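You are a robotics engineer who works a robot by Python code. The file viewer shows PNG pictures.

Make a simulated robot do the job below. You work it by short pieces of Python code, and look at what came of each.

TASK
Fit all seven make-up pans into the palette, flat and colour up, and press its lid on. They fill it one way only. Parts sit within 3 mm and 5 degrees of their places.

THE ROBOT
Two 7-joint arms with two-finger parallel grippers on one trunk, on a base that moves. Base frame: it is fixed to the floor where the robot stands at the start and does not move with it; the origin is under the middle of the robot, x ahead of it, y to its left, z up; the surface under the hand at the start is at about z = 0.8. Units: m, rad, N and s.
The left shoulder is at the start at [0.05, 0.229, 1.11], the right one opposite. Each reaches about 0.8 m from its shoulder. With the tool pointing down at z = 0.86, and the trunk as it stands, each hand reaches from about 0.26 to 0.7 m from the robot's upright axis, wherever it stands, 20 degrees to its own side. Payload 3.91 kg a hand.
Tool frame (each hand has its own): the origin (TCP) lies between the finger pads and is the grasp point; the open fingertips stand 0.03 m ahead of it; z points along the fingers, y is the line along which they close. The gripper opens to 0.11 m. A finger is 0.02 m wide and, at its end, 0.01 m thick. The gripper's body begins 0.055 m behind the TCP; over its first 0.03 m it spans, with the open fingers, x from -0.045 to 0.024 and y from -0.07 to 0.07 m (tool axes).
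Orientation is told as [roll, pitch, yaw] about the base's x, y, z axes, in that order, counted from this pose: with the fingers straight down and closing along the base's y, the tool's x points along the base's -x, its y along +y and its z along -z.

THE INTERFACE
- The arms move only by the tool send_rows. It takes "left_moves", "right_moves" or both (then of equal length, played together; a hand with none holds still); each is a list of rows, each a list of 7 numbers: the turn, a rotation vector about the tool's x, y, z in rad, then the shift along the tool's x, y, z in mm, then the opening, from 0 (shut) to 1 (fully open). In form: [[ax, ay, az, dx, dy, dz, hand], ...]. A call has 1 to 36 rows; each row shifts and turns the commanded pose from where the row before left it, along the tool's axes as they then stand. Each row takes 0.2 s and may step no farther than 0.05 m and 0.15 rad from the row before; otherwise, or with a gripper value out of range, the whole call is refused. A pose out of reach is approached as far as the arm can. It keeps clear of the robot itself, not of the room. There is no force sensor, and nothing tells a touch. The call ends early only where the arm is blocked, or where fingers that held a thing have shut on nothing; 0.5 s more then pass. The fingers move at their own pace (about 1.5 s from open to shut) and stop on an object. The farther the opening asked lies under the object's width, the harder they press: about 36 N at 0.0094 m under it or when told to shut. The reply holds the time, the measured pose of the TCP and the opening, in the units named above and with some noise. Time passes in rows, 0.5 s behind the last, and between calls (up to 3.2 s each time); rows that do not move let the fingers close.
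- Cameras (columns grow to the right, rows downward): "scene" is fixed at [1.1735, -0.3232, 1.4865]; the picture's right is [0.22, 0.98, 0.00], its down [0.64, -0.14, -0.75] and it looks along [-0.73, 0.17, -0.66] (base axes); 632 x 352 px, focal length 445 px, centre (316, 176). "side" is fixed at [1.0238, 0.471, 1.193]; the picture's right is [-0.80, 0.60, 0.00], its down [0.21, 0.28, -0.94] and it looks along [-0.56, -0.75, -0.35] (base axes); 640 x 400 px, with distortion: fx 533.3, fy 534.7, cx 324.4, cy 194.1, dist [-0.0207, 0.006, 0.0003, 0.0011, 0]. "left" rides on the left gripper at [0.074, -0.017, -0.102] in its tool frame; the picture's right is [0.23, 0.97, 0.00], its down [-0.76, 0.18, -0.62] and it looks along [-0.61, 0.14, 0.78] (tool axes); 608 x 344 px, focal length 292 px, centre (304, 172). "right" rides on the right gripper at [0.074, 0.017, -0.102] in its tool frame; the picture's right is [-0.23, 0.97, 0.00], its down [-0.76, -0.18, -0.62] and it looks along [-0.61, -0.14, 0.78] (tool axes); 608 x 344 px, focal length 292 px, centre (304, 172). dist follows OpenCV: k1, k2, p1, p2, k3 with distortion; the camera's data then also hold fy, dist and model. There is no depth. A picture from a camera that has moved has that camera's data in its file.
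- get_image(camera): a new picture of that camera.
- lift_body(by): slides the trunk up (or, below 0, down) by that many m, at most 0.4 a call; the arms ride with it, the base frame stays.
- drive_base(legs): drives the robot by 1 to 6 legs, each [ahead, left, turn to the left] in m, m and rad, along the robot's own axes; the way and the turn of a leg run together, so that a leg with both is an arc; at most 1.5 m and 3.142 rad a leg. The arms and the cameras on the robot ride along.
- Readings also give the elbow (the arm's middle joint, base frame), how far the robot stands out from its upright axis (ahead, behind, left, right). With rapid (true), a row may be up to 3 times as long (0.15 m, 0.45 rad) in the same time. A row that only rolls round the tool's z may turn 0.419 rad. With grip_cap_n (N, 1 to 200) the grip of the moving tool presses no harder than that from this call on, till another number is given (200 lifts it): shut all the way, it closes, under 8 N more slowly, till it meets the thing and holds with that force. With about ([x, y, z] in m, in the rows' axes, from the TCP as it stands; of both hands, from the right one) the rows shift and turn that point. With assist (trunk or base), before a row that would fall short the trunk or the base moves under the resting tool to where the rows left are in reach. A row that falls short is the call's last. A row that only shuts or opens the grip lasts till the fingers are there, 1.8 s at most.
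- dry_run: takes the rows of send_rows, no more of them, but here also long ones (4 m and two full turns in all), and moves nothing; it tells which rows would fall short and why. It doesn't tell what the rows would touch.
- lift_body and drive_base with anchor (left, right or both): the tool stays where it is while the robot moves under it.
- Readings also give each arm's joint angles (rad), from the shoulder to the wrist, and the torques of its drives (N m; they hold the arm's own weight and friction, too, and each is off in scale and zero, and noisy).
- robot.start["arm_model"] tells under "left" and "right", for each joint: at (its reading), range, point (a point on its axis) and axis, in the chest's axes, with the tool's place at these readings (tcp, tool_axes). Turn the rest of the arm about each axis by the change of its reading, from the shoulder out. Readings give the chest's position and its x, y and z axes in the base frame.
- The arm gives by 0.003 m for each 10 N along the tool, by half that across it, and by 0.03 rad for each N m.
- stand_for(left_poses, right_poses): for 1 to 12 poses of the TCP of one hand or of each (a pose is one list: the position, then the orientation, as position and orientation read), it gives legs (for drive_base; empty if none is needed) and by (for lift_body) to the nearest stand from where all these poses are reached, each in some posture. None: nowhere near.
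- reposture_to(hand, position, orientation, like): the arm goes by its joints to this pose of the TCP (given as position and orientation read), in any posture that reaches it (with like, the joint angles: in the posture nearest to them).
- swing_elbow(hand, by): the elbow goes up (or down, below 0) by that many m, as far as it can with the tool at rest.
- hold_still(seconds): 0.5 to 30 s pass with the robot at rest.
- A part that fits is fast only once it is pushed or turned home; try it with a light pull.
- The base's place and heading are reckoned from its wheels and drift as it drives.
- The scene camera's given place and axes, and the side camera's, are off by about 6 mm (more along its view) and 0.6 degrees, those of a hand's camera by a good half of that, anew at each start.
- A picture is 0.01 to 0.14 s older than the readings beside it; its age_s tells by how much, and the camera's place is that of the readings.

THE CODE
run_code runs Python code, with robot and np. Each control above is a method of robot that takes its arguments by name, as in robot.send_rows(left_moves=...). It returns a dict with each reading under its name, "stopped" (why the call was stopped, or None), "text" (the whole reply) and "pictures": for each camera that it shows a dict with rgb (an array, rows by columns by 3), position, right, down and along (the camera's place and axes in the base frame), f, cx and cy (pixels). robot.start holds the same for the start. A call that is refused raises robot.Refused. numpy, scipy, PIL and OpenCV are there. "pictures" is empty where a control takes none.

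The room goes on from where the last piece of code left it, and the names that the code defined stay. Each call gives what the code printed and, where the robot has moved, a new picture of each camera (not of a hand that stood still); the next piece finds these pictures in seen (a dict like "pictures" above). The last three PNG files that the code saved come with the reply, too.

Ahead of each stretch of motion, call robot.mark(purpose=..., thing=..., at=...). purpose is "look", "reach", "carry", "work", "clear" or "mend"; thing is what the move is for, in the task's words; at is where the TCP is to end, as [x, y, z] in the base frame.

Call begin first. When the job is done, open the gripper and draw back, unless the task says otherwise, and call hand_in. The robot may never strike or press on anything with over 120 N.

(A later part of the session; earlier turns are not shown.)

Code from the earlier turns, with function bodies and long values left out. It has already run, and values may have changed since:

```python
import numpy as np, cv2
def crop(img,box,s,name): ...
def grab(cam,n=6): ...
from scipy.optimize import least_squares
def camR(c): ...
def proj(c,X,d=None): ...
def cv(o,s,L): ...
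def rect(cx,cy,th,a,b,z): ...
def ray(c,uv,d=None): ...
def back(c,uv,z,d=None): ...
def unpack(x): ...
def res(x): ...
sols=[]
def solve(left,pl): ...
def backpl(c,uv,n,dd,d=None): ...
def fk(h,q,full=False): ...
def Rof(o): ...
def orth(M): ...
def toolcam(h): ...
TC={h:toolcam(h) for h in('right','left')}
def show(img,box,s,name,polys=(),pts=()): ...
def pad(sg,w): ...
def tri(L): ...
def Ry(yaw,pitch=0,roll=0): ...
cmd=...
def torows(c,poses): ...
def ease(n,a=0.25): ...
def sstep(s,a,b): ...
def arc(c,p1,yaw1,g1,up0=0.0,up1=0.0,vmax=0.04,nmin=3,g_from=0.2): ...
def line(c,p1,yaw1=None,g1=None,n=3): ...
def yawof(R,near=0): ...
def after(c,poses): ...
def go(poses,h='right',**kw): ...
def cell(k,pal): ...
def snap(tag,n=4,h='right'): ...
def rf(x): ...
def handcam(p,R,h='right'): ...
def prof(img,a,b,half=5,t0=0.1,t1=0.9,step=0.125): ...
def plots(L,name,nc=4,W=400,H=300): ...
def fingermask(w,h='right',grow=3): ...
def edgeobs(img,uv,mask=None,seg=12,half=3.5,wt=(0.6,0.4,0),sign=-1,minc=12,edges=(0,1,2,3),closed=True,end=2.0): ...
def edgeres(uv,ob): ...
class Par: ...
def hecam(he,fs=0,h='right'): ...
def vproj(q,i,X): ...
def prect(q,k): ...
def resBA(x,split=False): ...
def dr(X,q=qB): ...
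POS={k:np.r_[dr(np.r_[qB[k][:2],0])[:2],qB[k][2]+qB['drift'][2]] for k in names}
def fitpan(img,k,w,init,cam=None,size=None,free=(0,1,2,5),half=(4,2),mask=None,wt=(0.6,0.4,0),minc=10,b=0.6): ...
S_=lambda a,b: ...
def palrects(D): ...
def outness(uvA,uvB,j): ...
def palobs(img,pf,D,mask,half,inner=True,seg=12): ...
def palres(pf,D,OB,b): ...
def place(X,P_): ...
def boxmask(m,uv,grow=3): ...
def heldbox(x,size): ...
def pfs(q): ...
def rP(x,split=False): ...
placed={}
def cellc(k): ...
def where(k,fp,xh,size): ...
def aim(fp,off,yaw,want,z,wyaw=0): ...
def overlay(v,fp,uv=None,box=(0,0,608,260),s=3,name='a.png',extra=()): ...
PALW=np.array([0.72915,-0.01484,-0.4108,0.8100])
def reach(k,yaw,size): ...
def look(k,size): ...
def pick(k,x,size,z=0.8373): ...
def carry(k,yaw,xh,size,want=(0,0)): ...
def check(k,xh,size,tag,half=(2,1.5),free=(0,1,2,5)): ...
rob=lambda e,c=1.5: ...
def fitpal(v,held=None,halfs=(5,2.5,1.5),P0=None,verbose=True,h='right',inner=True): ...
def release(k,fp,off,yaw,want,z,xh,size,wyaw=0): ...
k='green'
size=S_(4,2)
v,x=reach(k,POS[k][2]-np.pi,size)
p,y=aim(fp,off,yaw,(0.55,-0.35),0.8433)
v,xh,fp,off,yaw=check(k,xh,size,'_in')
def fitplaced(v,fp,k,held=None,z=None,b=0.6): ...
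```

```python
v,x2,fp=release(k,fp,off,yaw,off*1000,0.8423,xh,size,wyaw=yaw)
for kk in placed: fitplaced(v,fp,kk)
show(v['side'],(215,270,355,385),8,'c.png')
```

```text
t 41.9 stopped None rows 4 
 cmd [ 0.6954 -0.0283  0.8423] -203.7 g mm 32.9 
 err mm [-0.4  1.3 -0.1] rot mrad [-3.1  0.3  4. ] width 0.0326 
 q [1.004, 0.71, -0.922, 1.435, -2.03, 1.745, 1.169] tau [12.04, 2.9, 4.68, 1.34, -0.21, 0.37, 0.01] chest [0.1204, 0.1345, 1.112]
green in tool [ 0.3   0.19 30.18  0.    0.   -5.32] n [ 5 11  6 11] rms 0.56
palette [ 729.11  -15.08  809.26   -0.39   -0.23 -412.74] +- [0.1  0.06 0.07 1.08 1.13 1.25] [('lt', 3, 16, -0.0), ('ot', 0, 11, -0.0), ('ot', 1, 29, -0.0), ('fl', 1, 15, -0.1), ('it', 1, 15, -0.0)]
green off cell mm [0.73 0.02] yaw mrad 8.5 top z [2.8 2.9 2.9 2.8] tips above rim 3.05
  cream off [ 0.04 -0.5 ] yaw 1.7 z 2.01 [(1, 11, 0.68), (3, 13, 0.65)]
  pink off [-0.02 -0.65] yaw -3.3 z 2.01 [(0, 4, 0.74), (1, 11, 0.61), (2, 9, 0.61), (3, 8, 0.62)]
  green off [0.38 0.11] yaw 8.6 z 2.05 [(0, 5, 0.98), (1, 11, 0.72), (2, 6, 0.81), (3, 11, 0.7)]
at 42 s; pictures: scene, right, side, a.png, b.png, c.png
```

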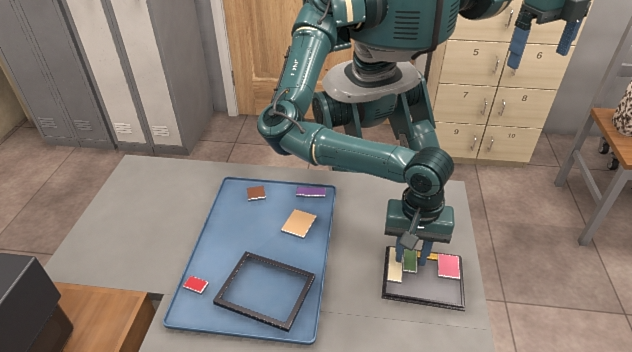

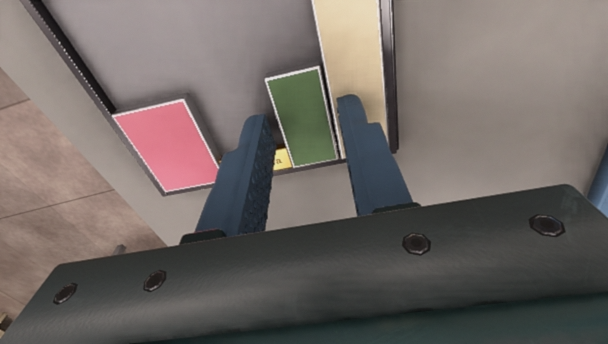

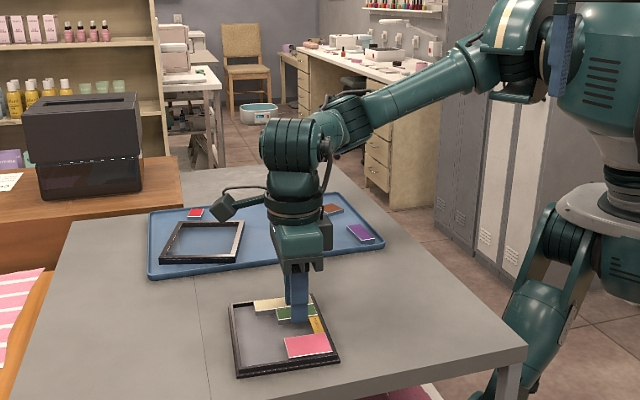

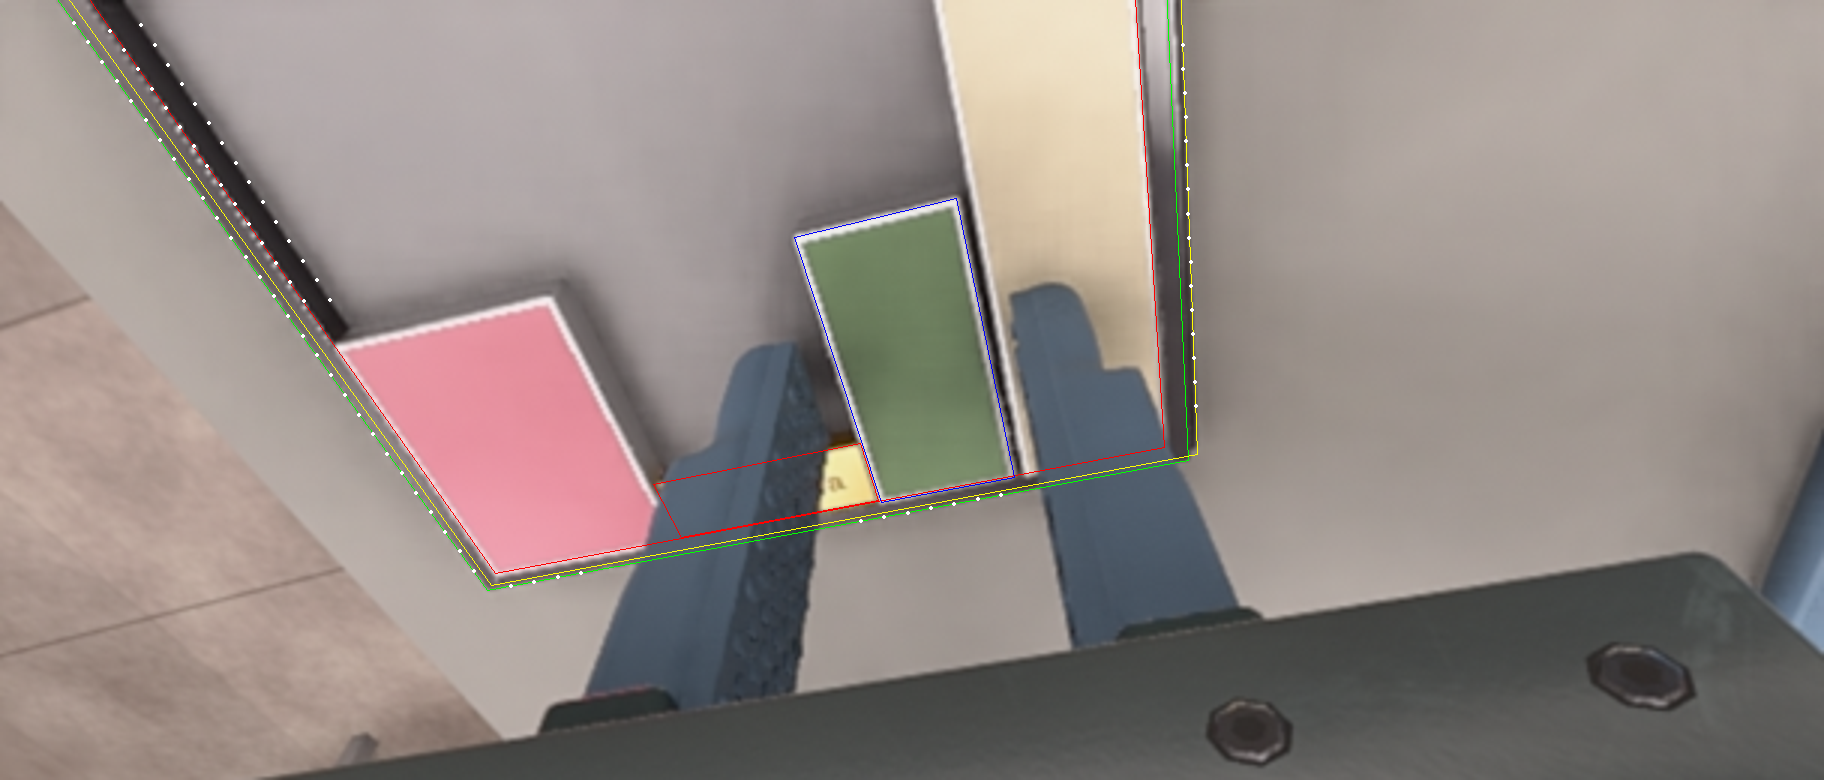

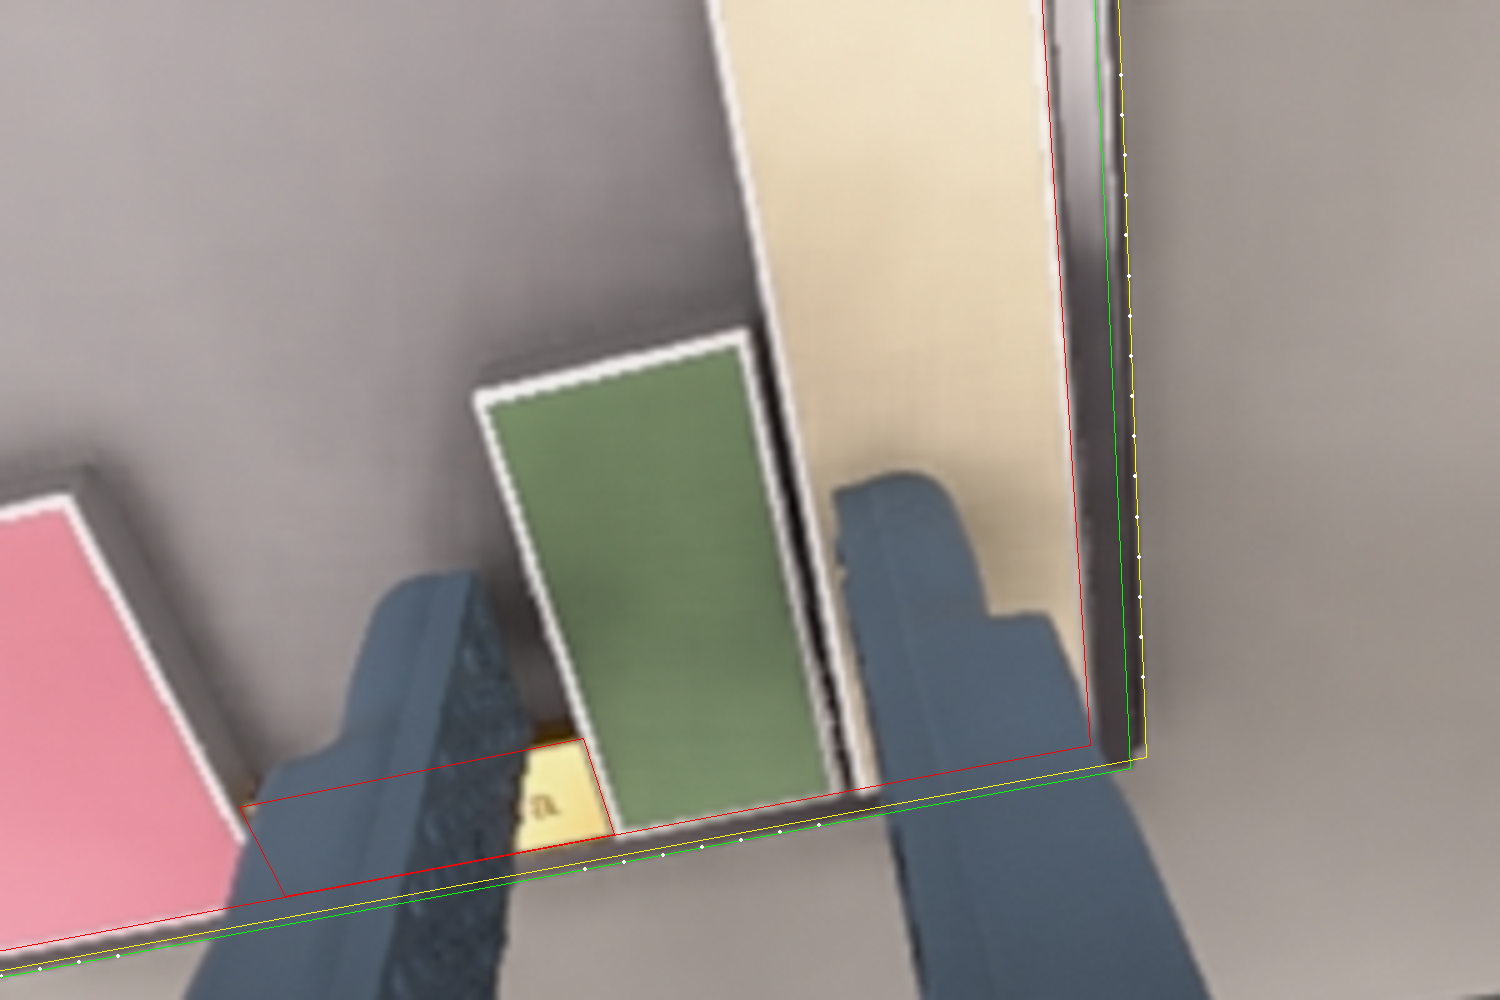

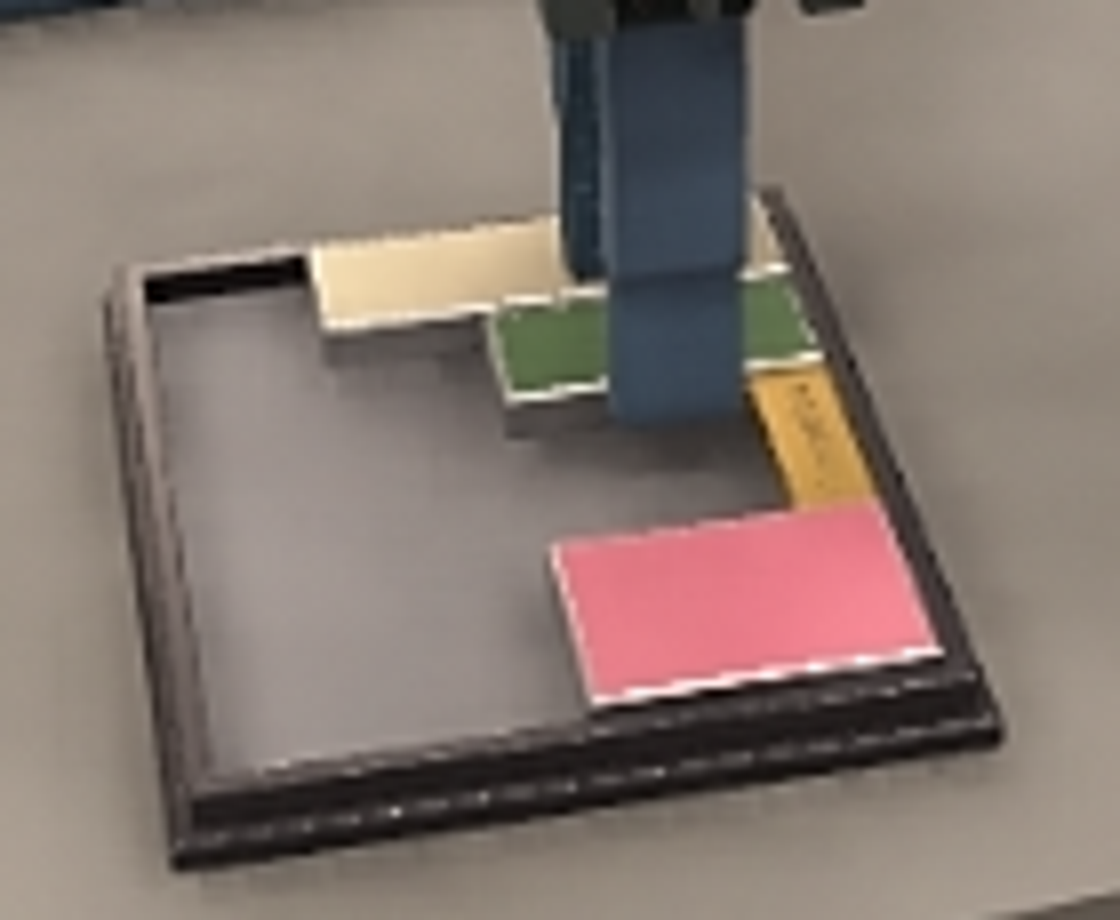

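```python
placed['green']=(np.array([0.00038,0.00011]),0.0086);placed['pink']=(np.array([0,-0.00055]),-0.003);placed['cream']=(np.array([0,-0.00045]),0.002)
k='brown';size=S_(3,3)
v,x=reach(k,POS[k][2]-np.pi,size)
show(v['side'],(215,280,355,385),9,'c.png')
```

```text
t 45.9 stopped None rows 18 
 cmd [ 0.4428 -0.2877  0.851 ] -181.49 g mm 49.3 
 err mm [-0.1 -0.5 -1.4] rot mrad [ 0.9 -5.   0.4] width 0.05 
 q [0.588, 2.056, -1.178, 2.196, -1.52, 0.915, 0.454] tau [1.96, 8.5, 4.71, -0.49, -0.13, -0.02, 0.05] chest [0.1207, 0.134, 1.111]
brown in tool [ 0.31 -0.38 38.26  0.    0.   -2.54] n [8 8 9 8] rms 0.59
at 46 s; pictures: scene, right, side, a.png, c.png
```

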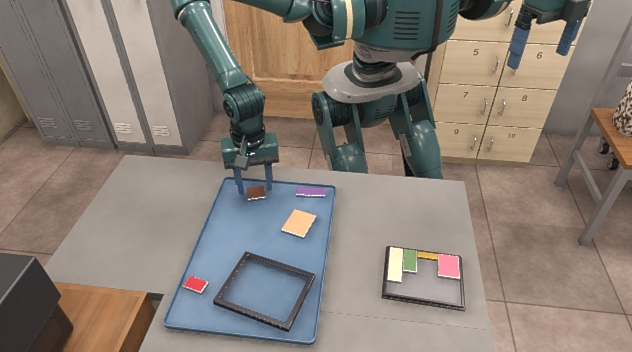

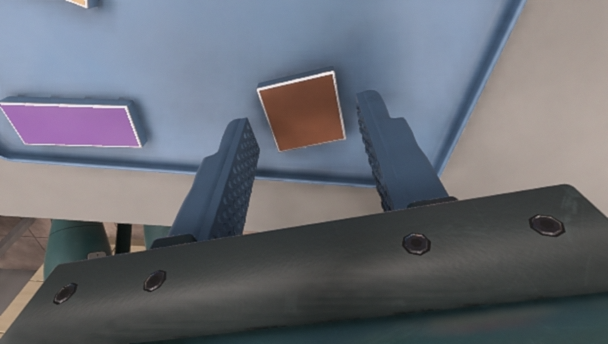

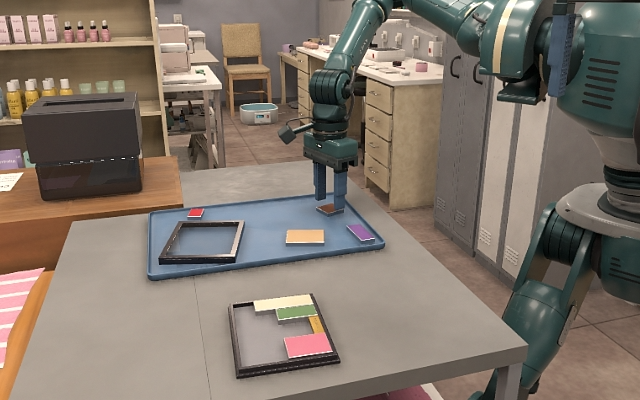

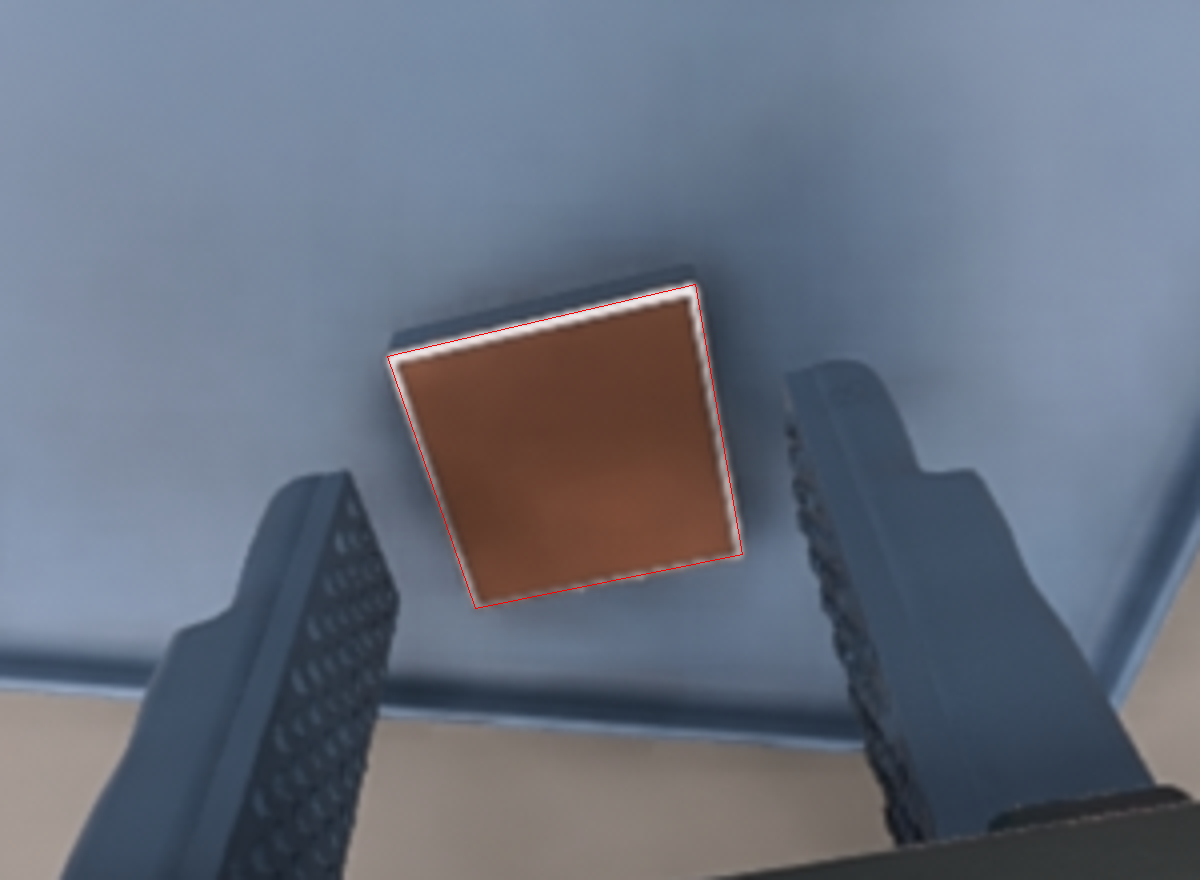

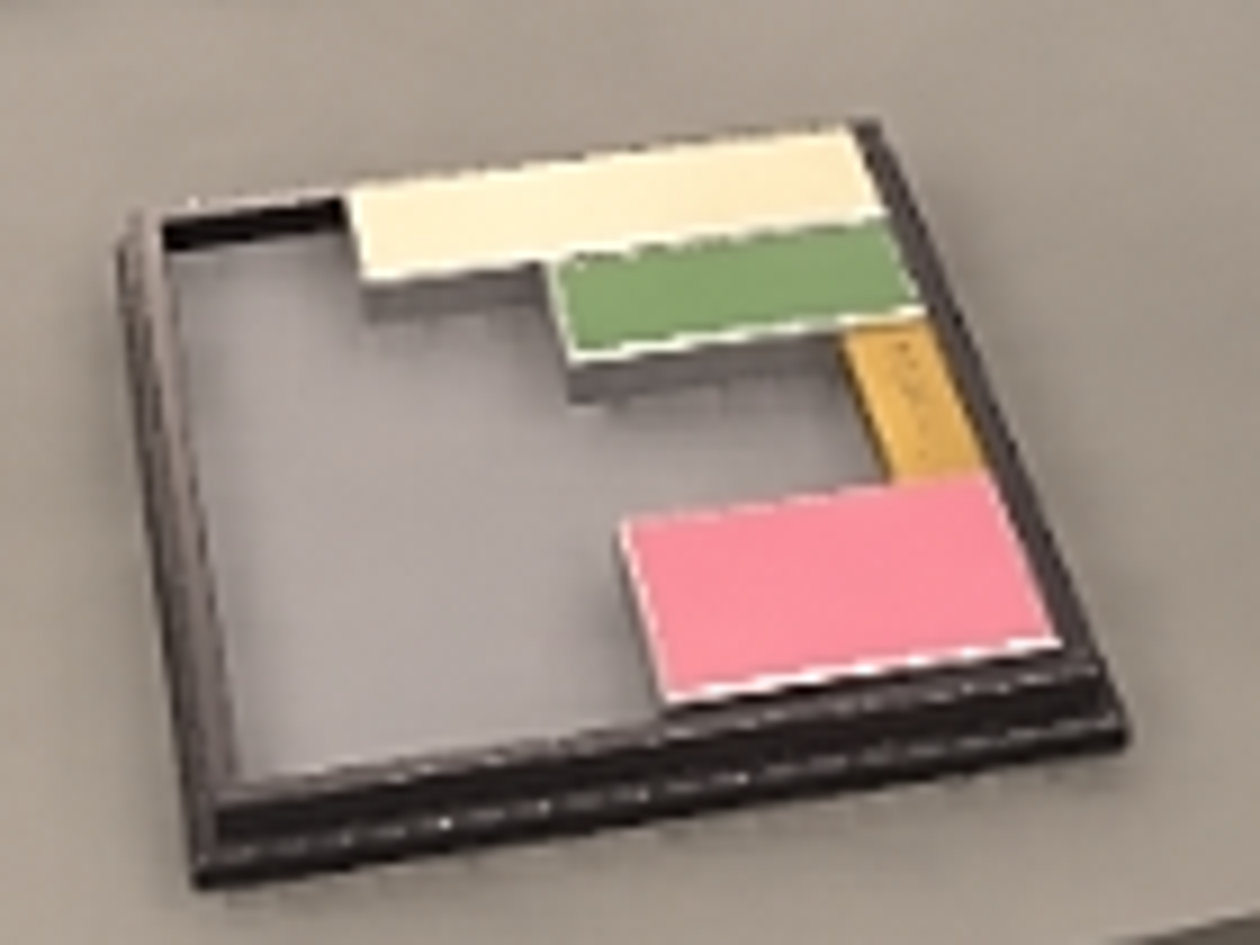

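```python
xh=pick(k,x,size,0.8393)
v,xh,fp,off,yaw=carry(k,PALW[2]-np.pi,xh,size,(0.2,0.2))
for kk in placed: fitplaced(v,fp,kk,heldbox(xh,size))
```

```text
t 48.1 stopped None rows 5 
 cmd [ 0.4432 -0.2873  0.8393] -181.34 g mm 0.0 
 err mm [-0.9 -0.6 -0.5] rot mrad [ 0.9 -5.  -2.2] width 0.0377 
 q [0.574, 2.03, -1.196, 2.185, -1.552, 0.892, 0.473] tau [2.46, 9.08, 4.86, -0.6, -0.05, 0.03, 0.0] chest [0.1207, 0.1341, 1.111]
brown in tool [ 0.61  0.16 26.2   0.    0.    1.11] n [ 6  1 10  1] rms 0.73
t 52.3 stopped None rows 20 
 cmd [ 0.7136 -0.0006  0.85  ] -203.54 g mm 0.0 
 err mm [ 0.3 -1.2 -1.3] rot mrad [-2.2 -0.1  1.2] width 0.0377 
 q [1.054, 0.6, -0.918, 1.316, -2.073, 1.768, 1.15] tau [14.64, 1.67, 5.56, 2.51, -0.1, -0.03, -0.01] chest [0.1207, 0.1341, 1.1114]
brown in tool [-0.27 -0.21 28.32  0.    0.    1.77] n [ 0  1 10  1] rms 0.2
palette [ 728.76  -13.95  810.61    0.55   -0.4  -412.12] +- [0.11 0.07 0.09 1.12 1.15 1.41] [('lt', 3, 14, -0.0), ('ot', 0, 13, 0.0), ('ot', 1, 21, 0.1), ('fl', 1, 12, -0.1), ('it', 1, 13, -0.0)]
brown off cell mm [ 0.05 -0.16] yaw mrad 0.8 top z [11.  11.1 11.1 11. ] tips above rim 9.39
  cream off [ 0.2  -0.66] yaw 2.3 z 2.0 [(0, 3, 0.59), (1, 14, 0.62), (3, 16, 0.64)]
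  pink off [ 0.02 -0.79] yaw -0.8 z 2.0 [(1, 6, 0.6), (2, 8, 0.59)]
  green off [ 0.31 -0.11] yaw 4.7 z 2.0 [(2, 6, 0.61), (3, 6, 0.58)]
at 52 s; pictures: scene, right, side, c.png, a.png
```

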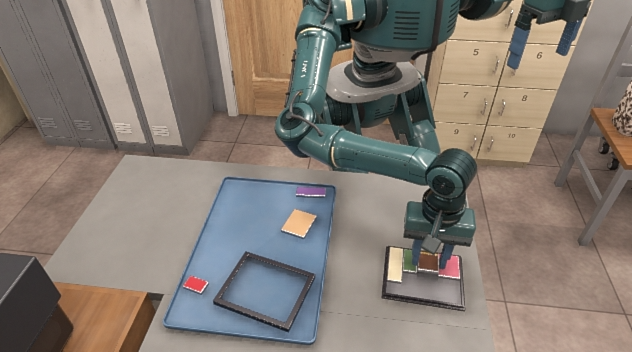

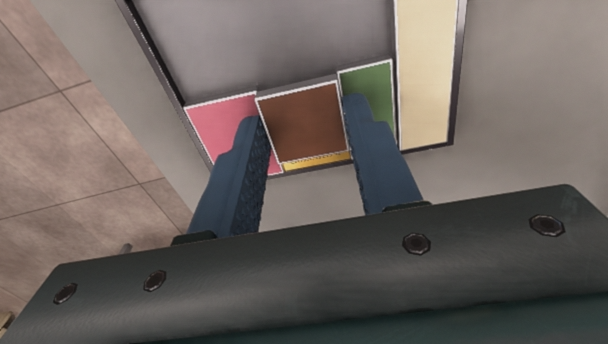

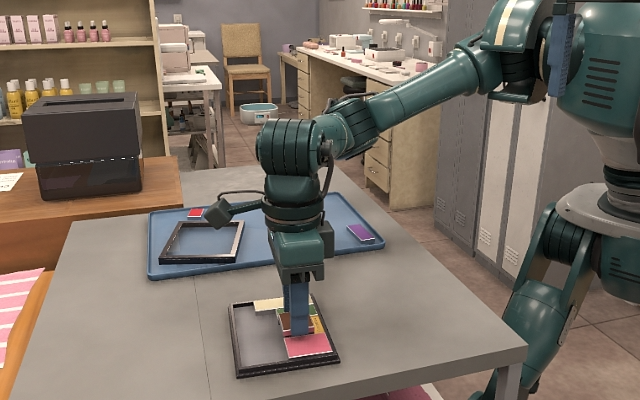

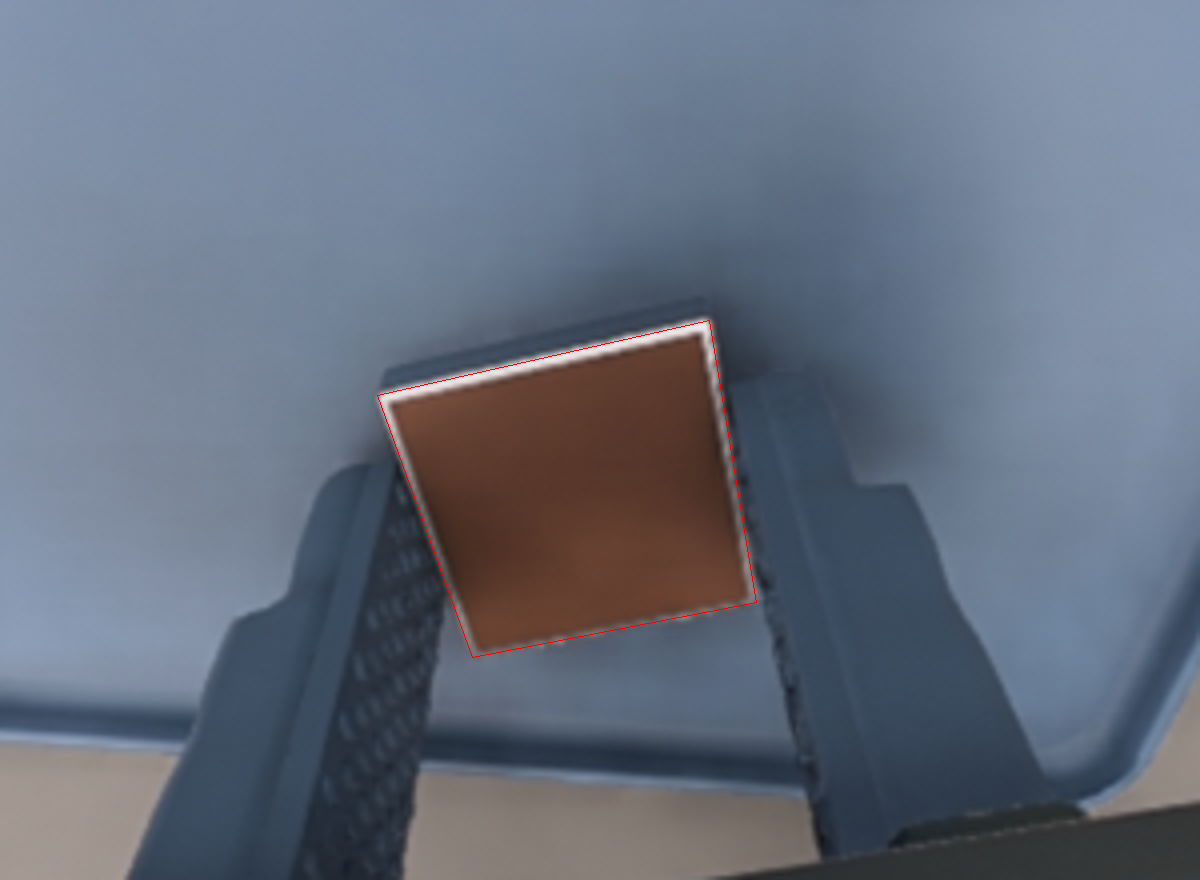

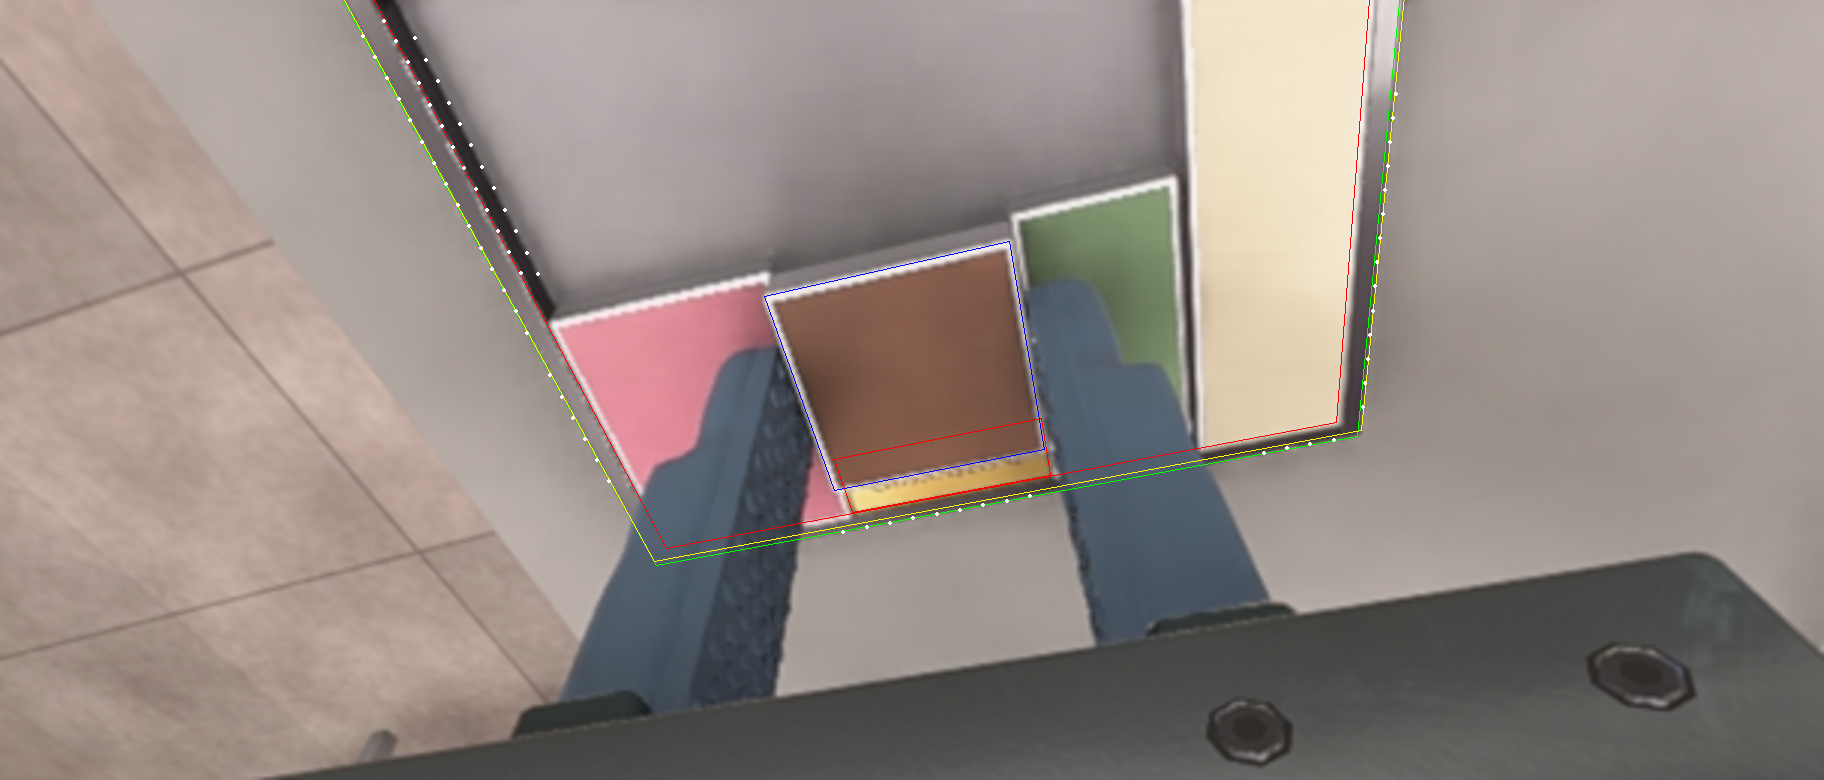

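```python
xh,uv=fitpan(v['img'],k,0.0377,[0.0003,0,0.0270,0,0,0],size=size,half=(2,1.5),minc=5,wt=(0.7,0.3,0),free=(0,5))
off,yaw,tip=where(k,fp,xh,size)
p,y=aim(fp,off,yaw,(0.3,-0.35),cmd['right']['p'][2]-tip+0.0033,0.002)
r=go(line(cmd['right'],p,y,None,3))
v,xh,fp,off,yaw=check(k,xh,size,'_in',free=(0,5))
for kk in placed: fitplaced(v,fp,kk,heldbox(xh,size))
overlay(v,fp,None,(170,30,470,200),5,'b.png')
```

```text
brown in tool [ 0.26  0.   27.    0.    0.    1.43] n [ 0  1 10  1] rms 0.77
brown off cell mm [ 0.58 -0.37] yaw mrad 1.1 top z [12.3 12.4 12.5 12.4] tips above rim 9.39
t 53.4 stopped None rows 3 
 cmd [ 0.7134 -0.0005  0.8439] -203.49 g mm 0.0 
 err mm [ 1.6 -0.6  1.1] rot mrad [-2.2 -0.1  0.3] width 0.0377 
 q [1.044, 0.6, -0.92, 1.314, -2.077, 1.754, 1.148] tau [14.33, 1.23, 5.24, 2.83, 0.06, 0.19, 0.03] chest [0.1208, 0.134, 1.1113]
brown in tool [ 0.29  0.   27.    0.    0.   -1.81] n [ 0  1 10  0] rms 0.51
palette [ 728.72  -14.05  810.88    0.06   -0.61 -411.61] +- [0.11 0.07 0.08 1.1  1.14 1.31] [('lt', 3, 16, -0.1), ('ot', 0, 13, -0.0), ('ot', 1, 23, 0.1), ('fl', 1, 12, -0.1), ('it', 1, 14, -0.0)]
brown off cell mm [ 0.33 -0.24] yaw mrad 3.8 top z [6.  6.1 6.1 6. ] tips above rim 3.04
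  cream off [ 0.13 -0.51] yaw 0.7 z 2.0 [(0, 4, 0.6), (1, 16, 0.64), (3, 17, 0.67)]
  pink off [ 0.06 -0.62] yaw -2.1 z 2.0 [(1, 6, 0.55), (2, 8, 0.59), (3, 1, 0.32)]
  green off [0.3  0.08] yaw 6.4 z 2.0 [(2, 7, 0.6), (3, 6, 0.56)]
at 53 s; pictures: scene, right, side, a.png, b.png
```

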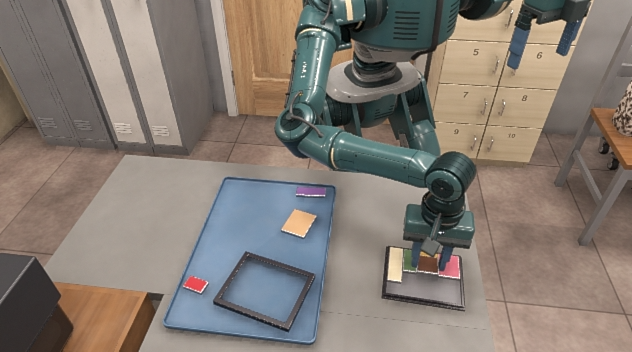

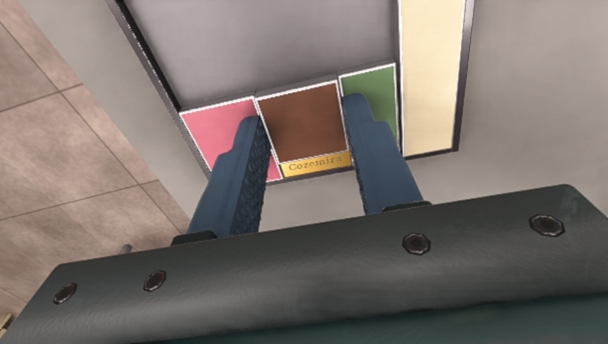

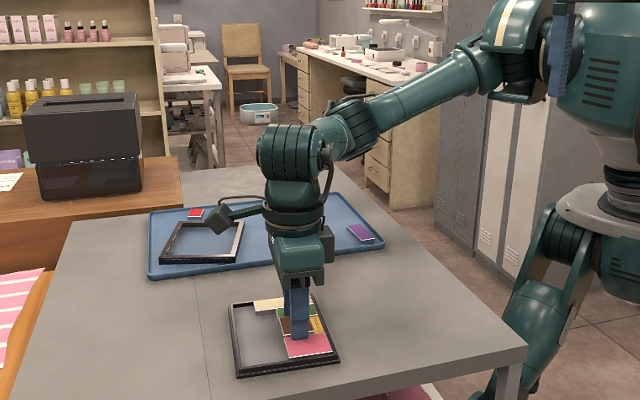

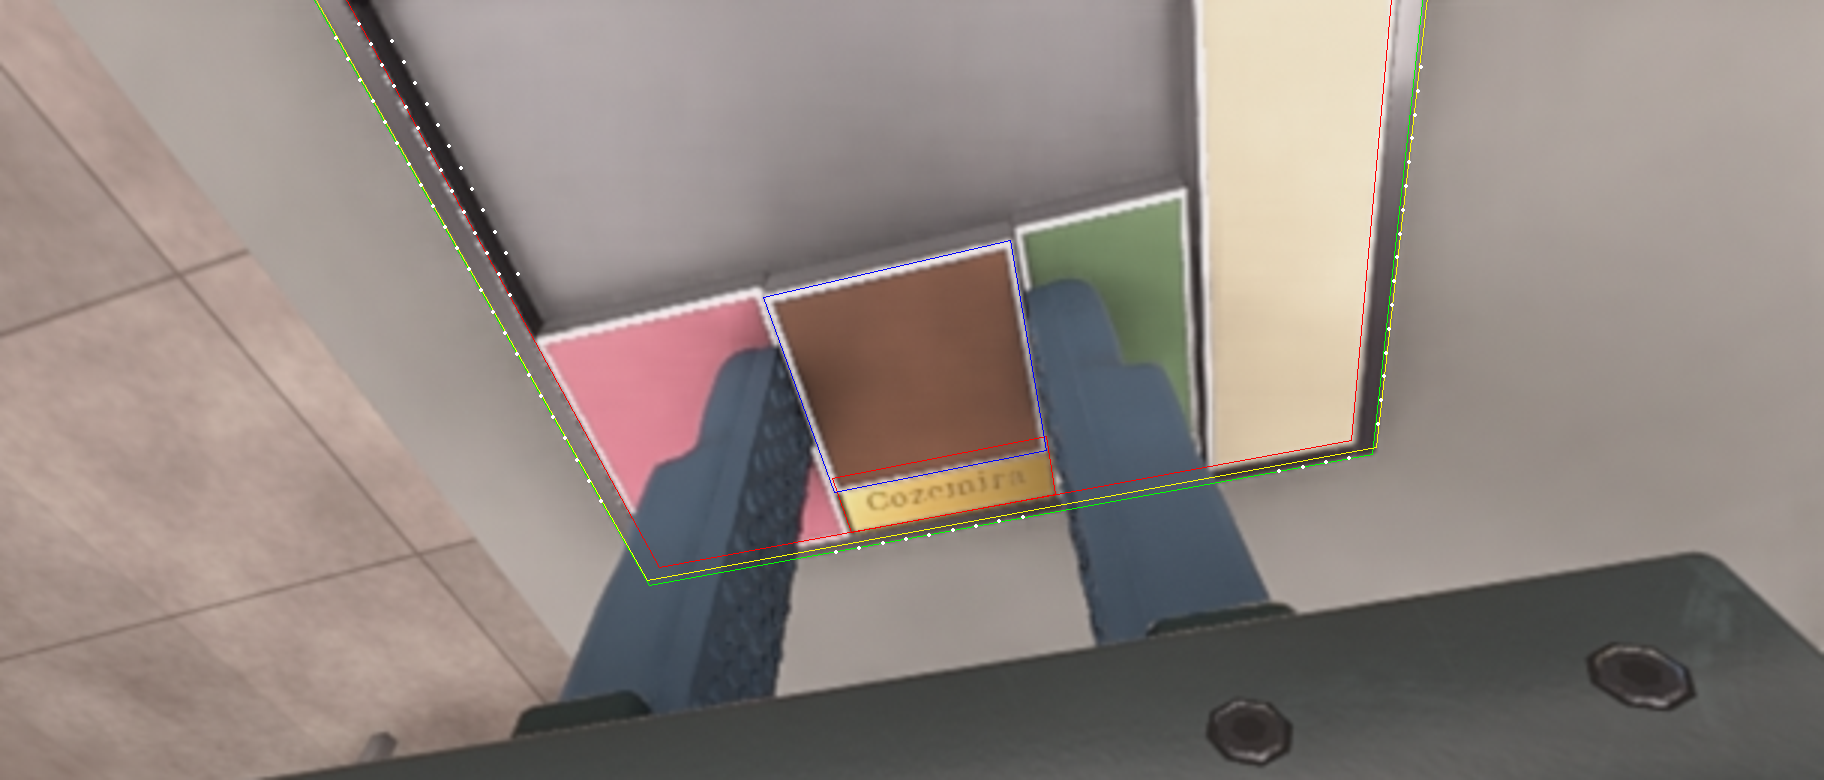

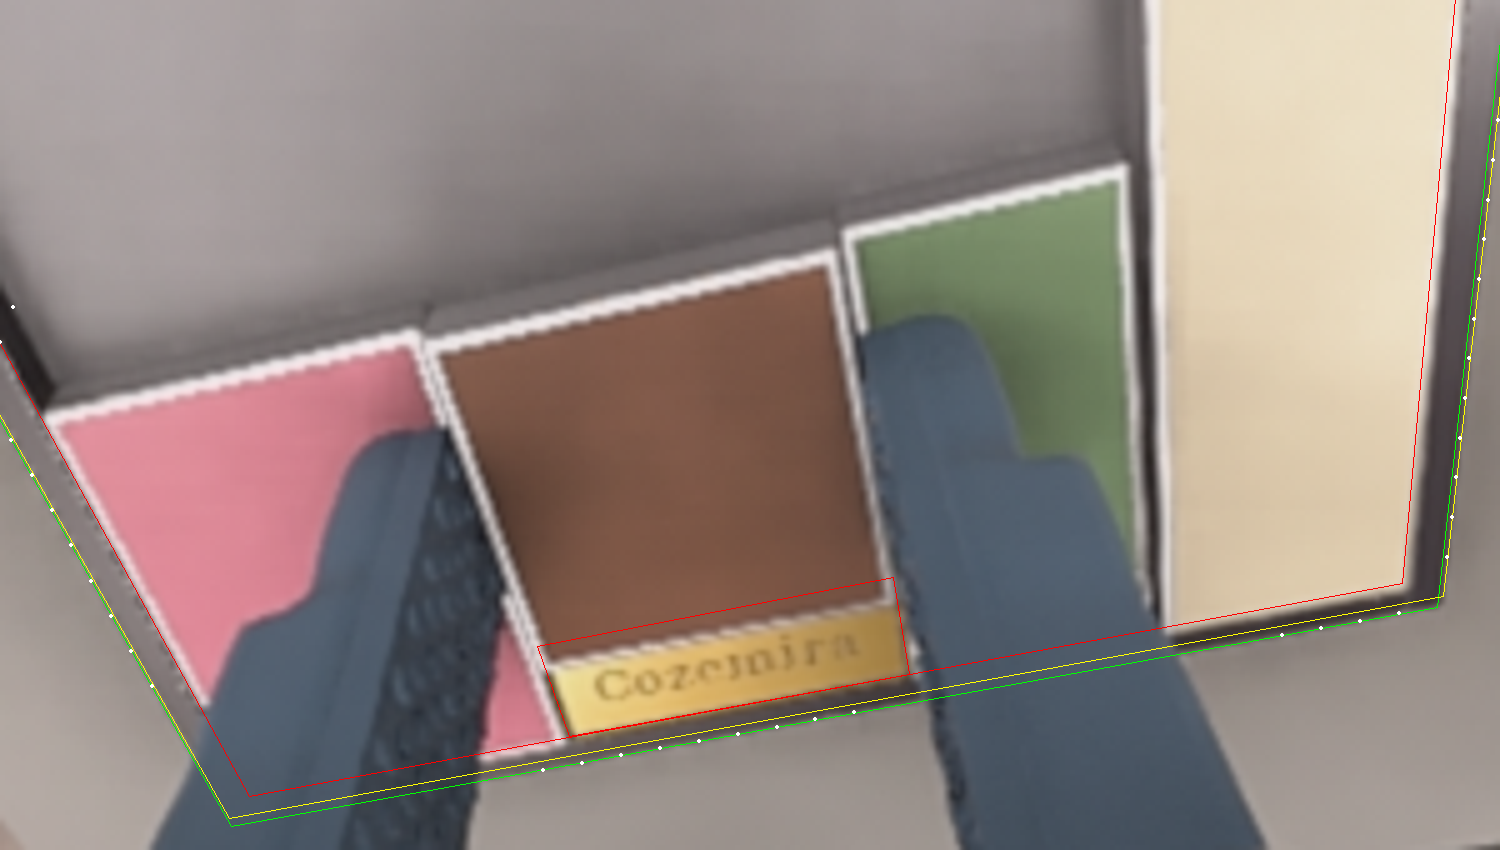

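```python
def letgo(k,xh,size,dz=0.0002):
    c=cmd['right']
    go([(c['p'],c['R'],(size[1]+0.0075)/0.11)])
    v=snap(k+'_rel');placed[k]=(off,yaw)
    fp=fitpal(v,None)
    print('tips',fp['tool2pal'](np.array([[0,0,0.03]]))[0]*1000)
    for kk in placed: 
        xx=fitplaced(v,fp,kk)
        if kk==k: placed[k]=(xx[:2]-cellc(k),xx[2])
    overlay(v,fp,None,(100,0,520,220),4,'a.png')
    show(v['side'],(215,270,355,385),8,'c.png')
    return v,fp
v,fp=letgo(k,xh,size)
```

```text
t 53.9 stopped None rows 1 
 cmd [ 0.7134 -0.0005  0.8439] -203.49 g mm 44.8 
 err mm [-0.7 -0.7 -0.6] rot mrad [-0.4 -0.9  0.3] width 0.0449 
 q [1.042, 0.602, -0.92, 1.319, -2.077, 1.756, 1.152] tau [14.67, 2.48, 5.53, 2.43, -0.07, 0.1, -0.01] chest [0.1207, 0.1341, 1.1114]
palette [ 729.84  -14.4   810.83    0.46   -0.54 -411.03] +- [0.1  0.07 0.08 1.12 1.15 1.42] [('lt', 3, 15, -0.0), ('ot', 0, 14, 0.0), ('ot', 1, 23, 0.1), ('fl', 1, 12, -0.1), ('it', 1, 13, -0.0)]
tips [-20.61426089   6.19514167   3.08935665]
  cream off [ 0.19 -0.57] yaw 0.6 z 1.99 [(0, 3, 0.61), (1, 12, 0.56), (3, 17, 0.62)]
  pink off [ 0.05 -0.41] yaw -2.1 z 1.97 [(0, 1, 0.86), (1, 6, 0.26), (2, 9, 0.63), (3, 11, 0.42)]
  green off [ 0.25 -0.16] yaw 2.7 z 2.01 [(1, 11, 0.66), (2, 7, 0.58), (3, 6, 0.72)]
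  brown off [ 0.07 -0.21] yaw -1.2 z 1.98 [(1, 8, 0.5), (2, 10, 0.57), (3, 8, 0.5)]
at 54 s; pictures: scene, right, side, a.png, c.png
```

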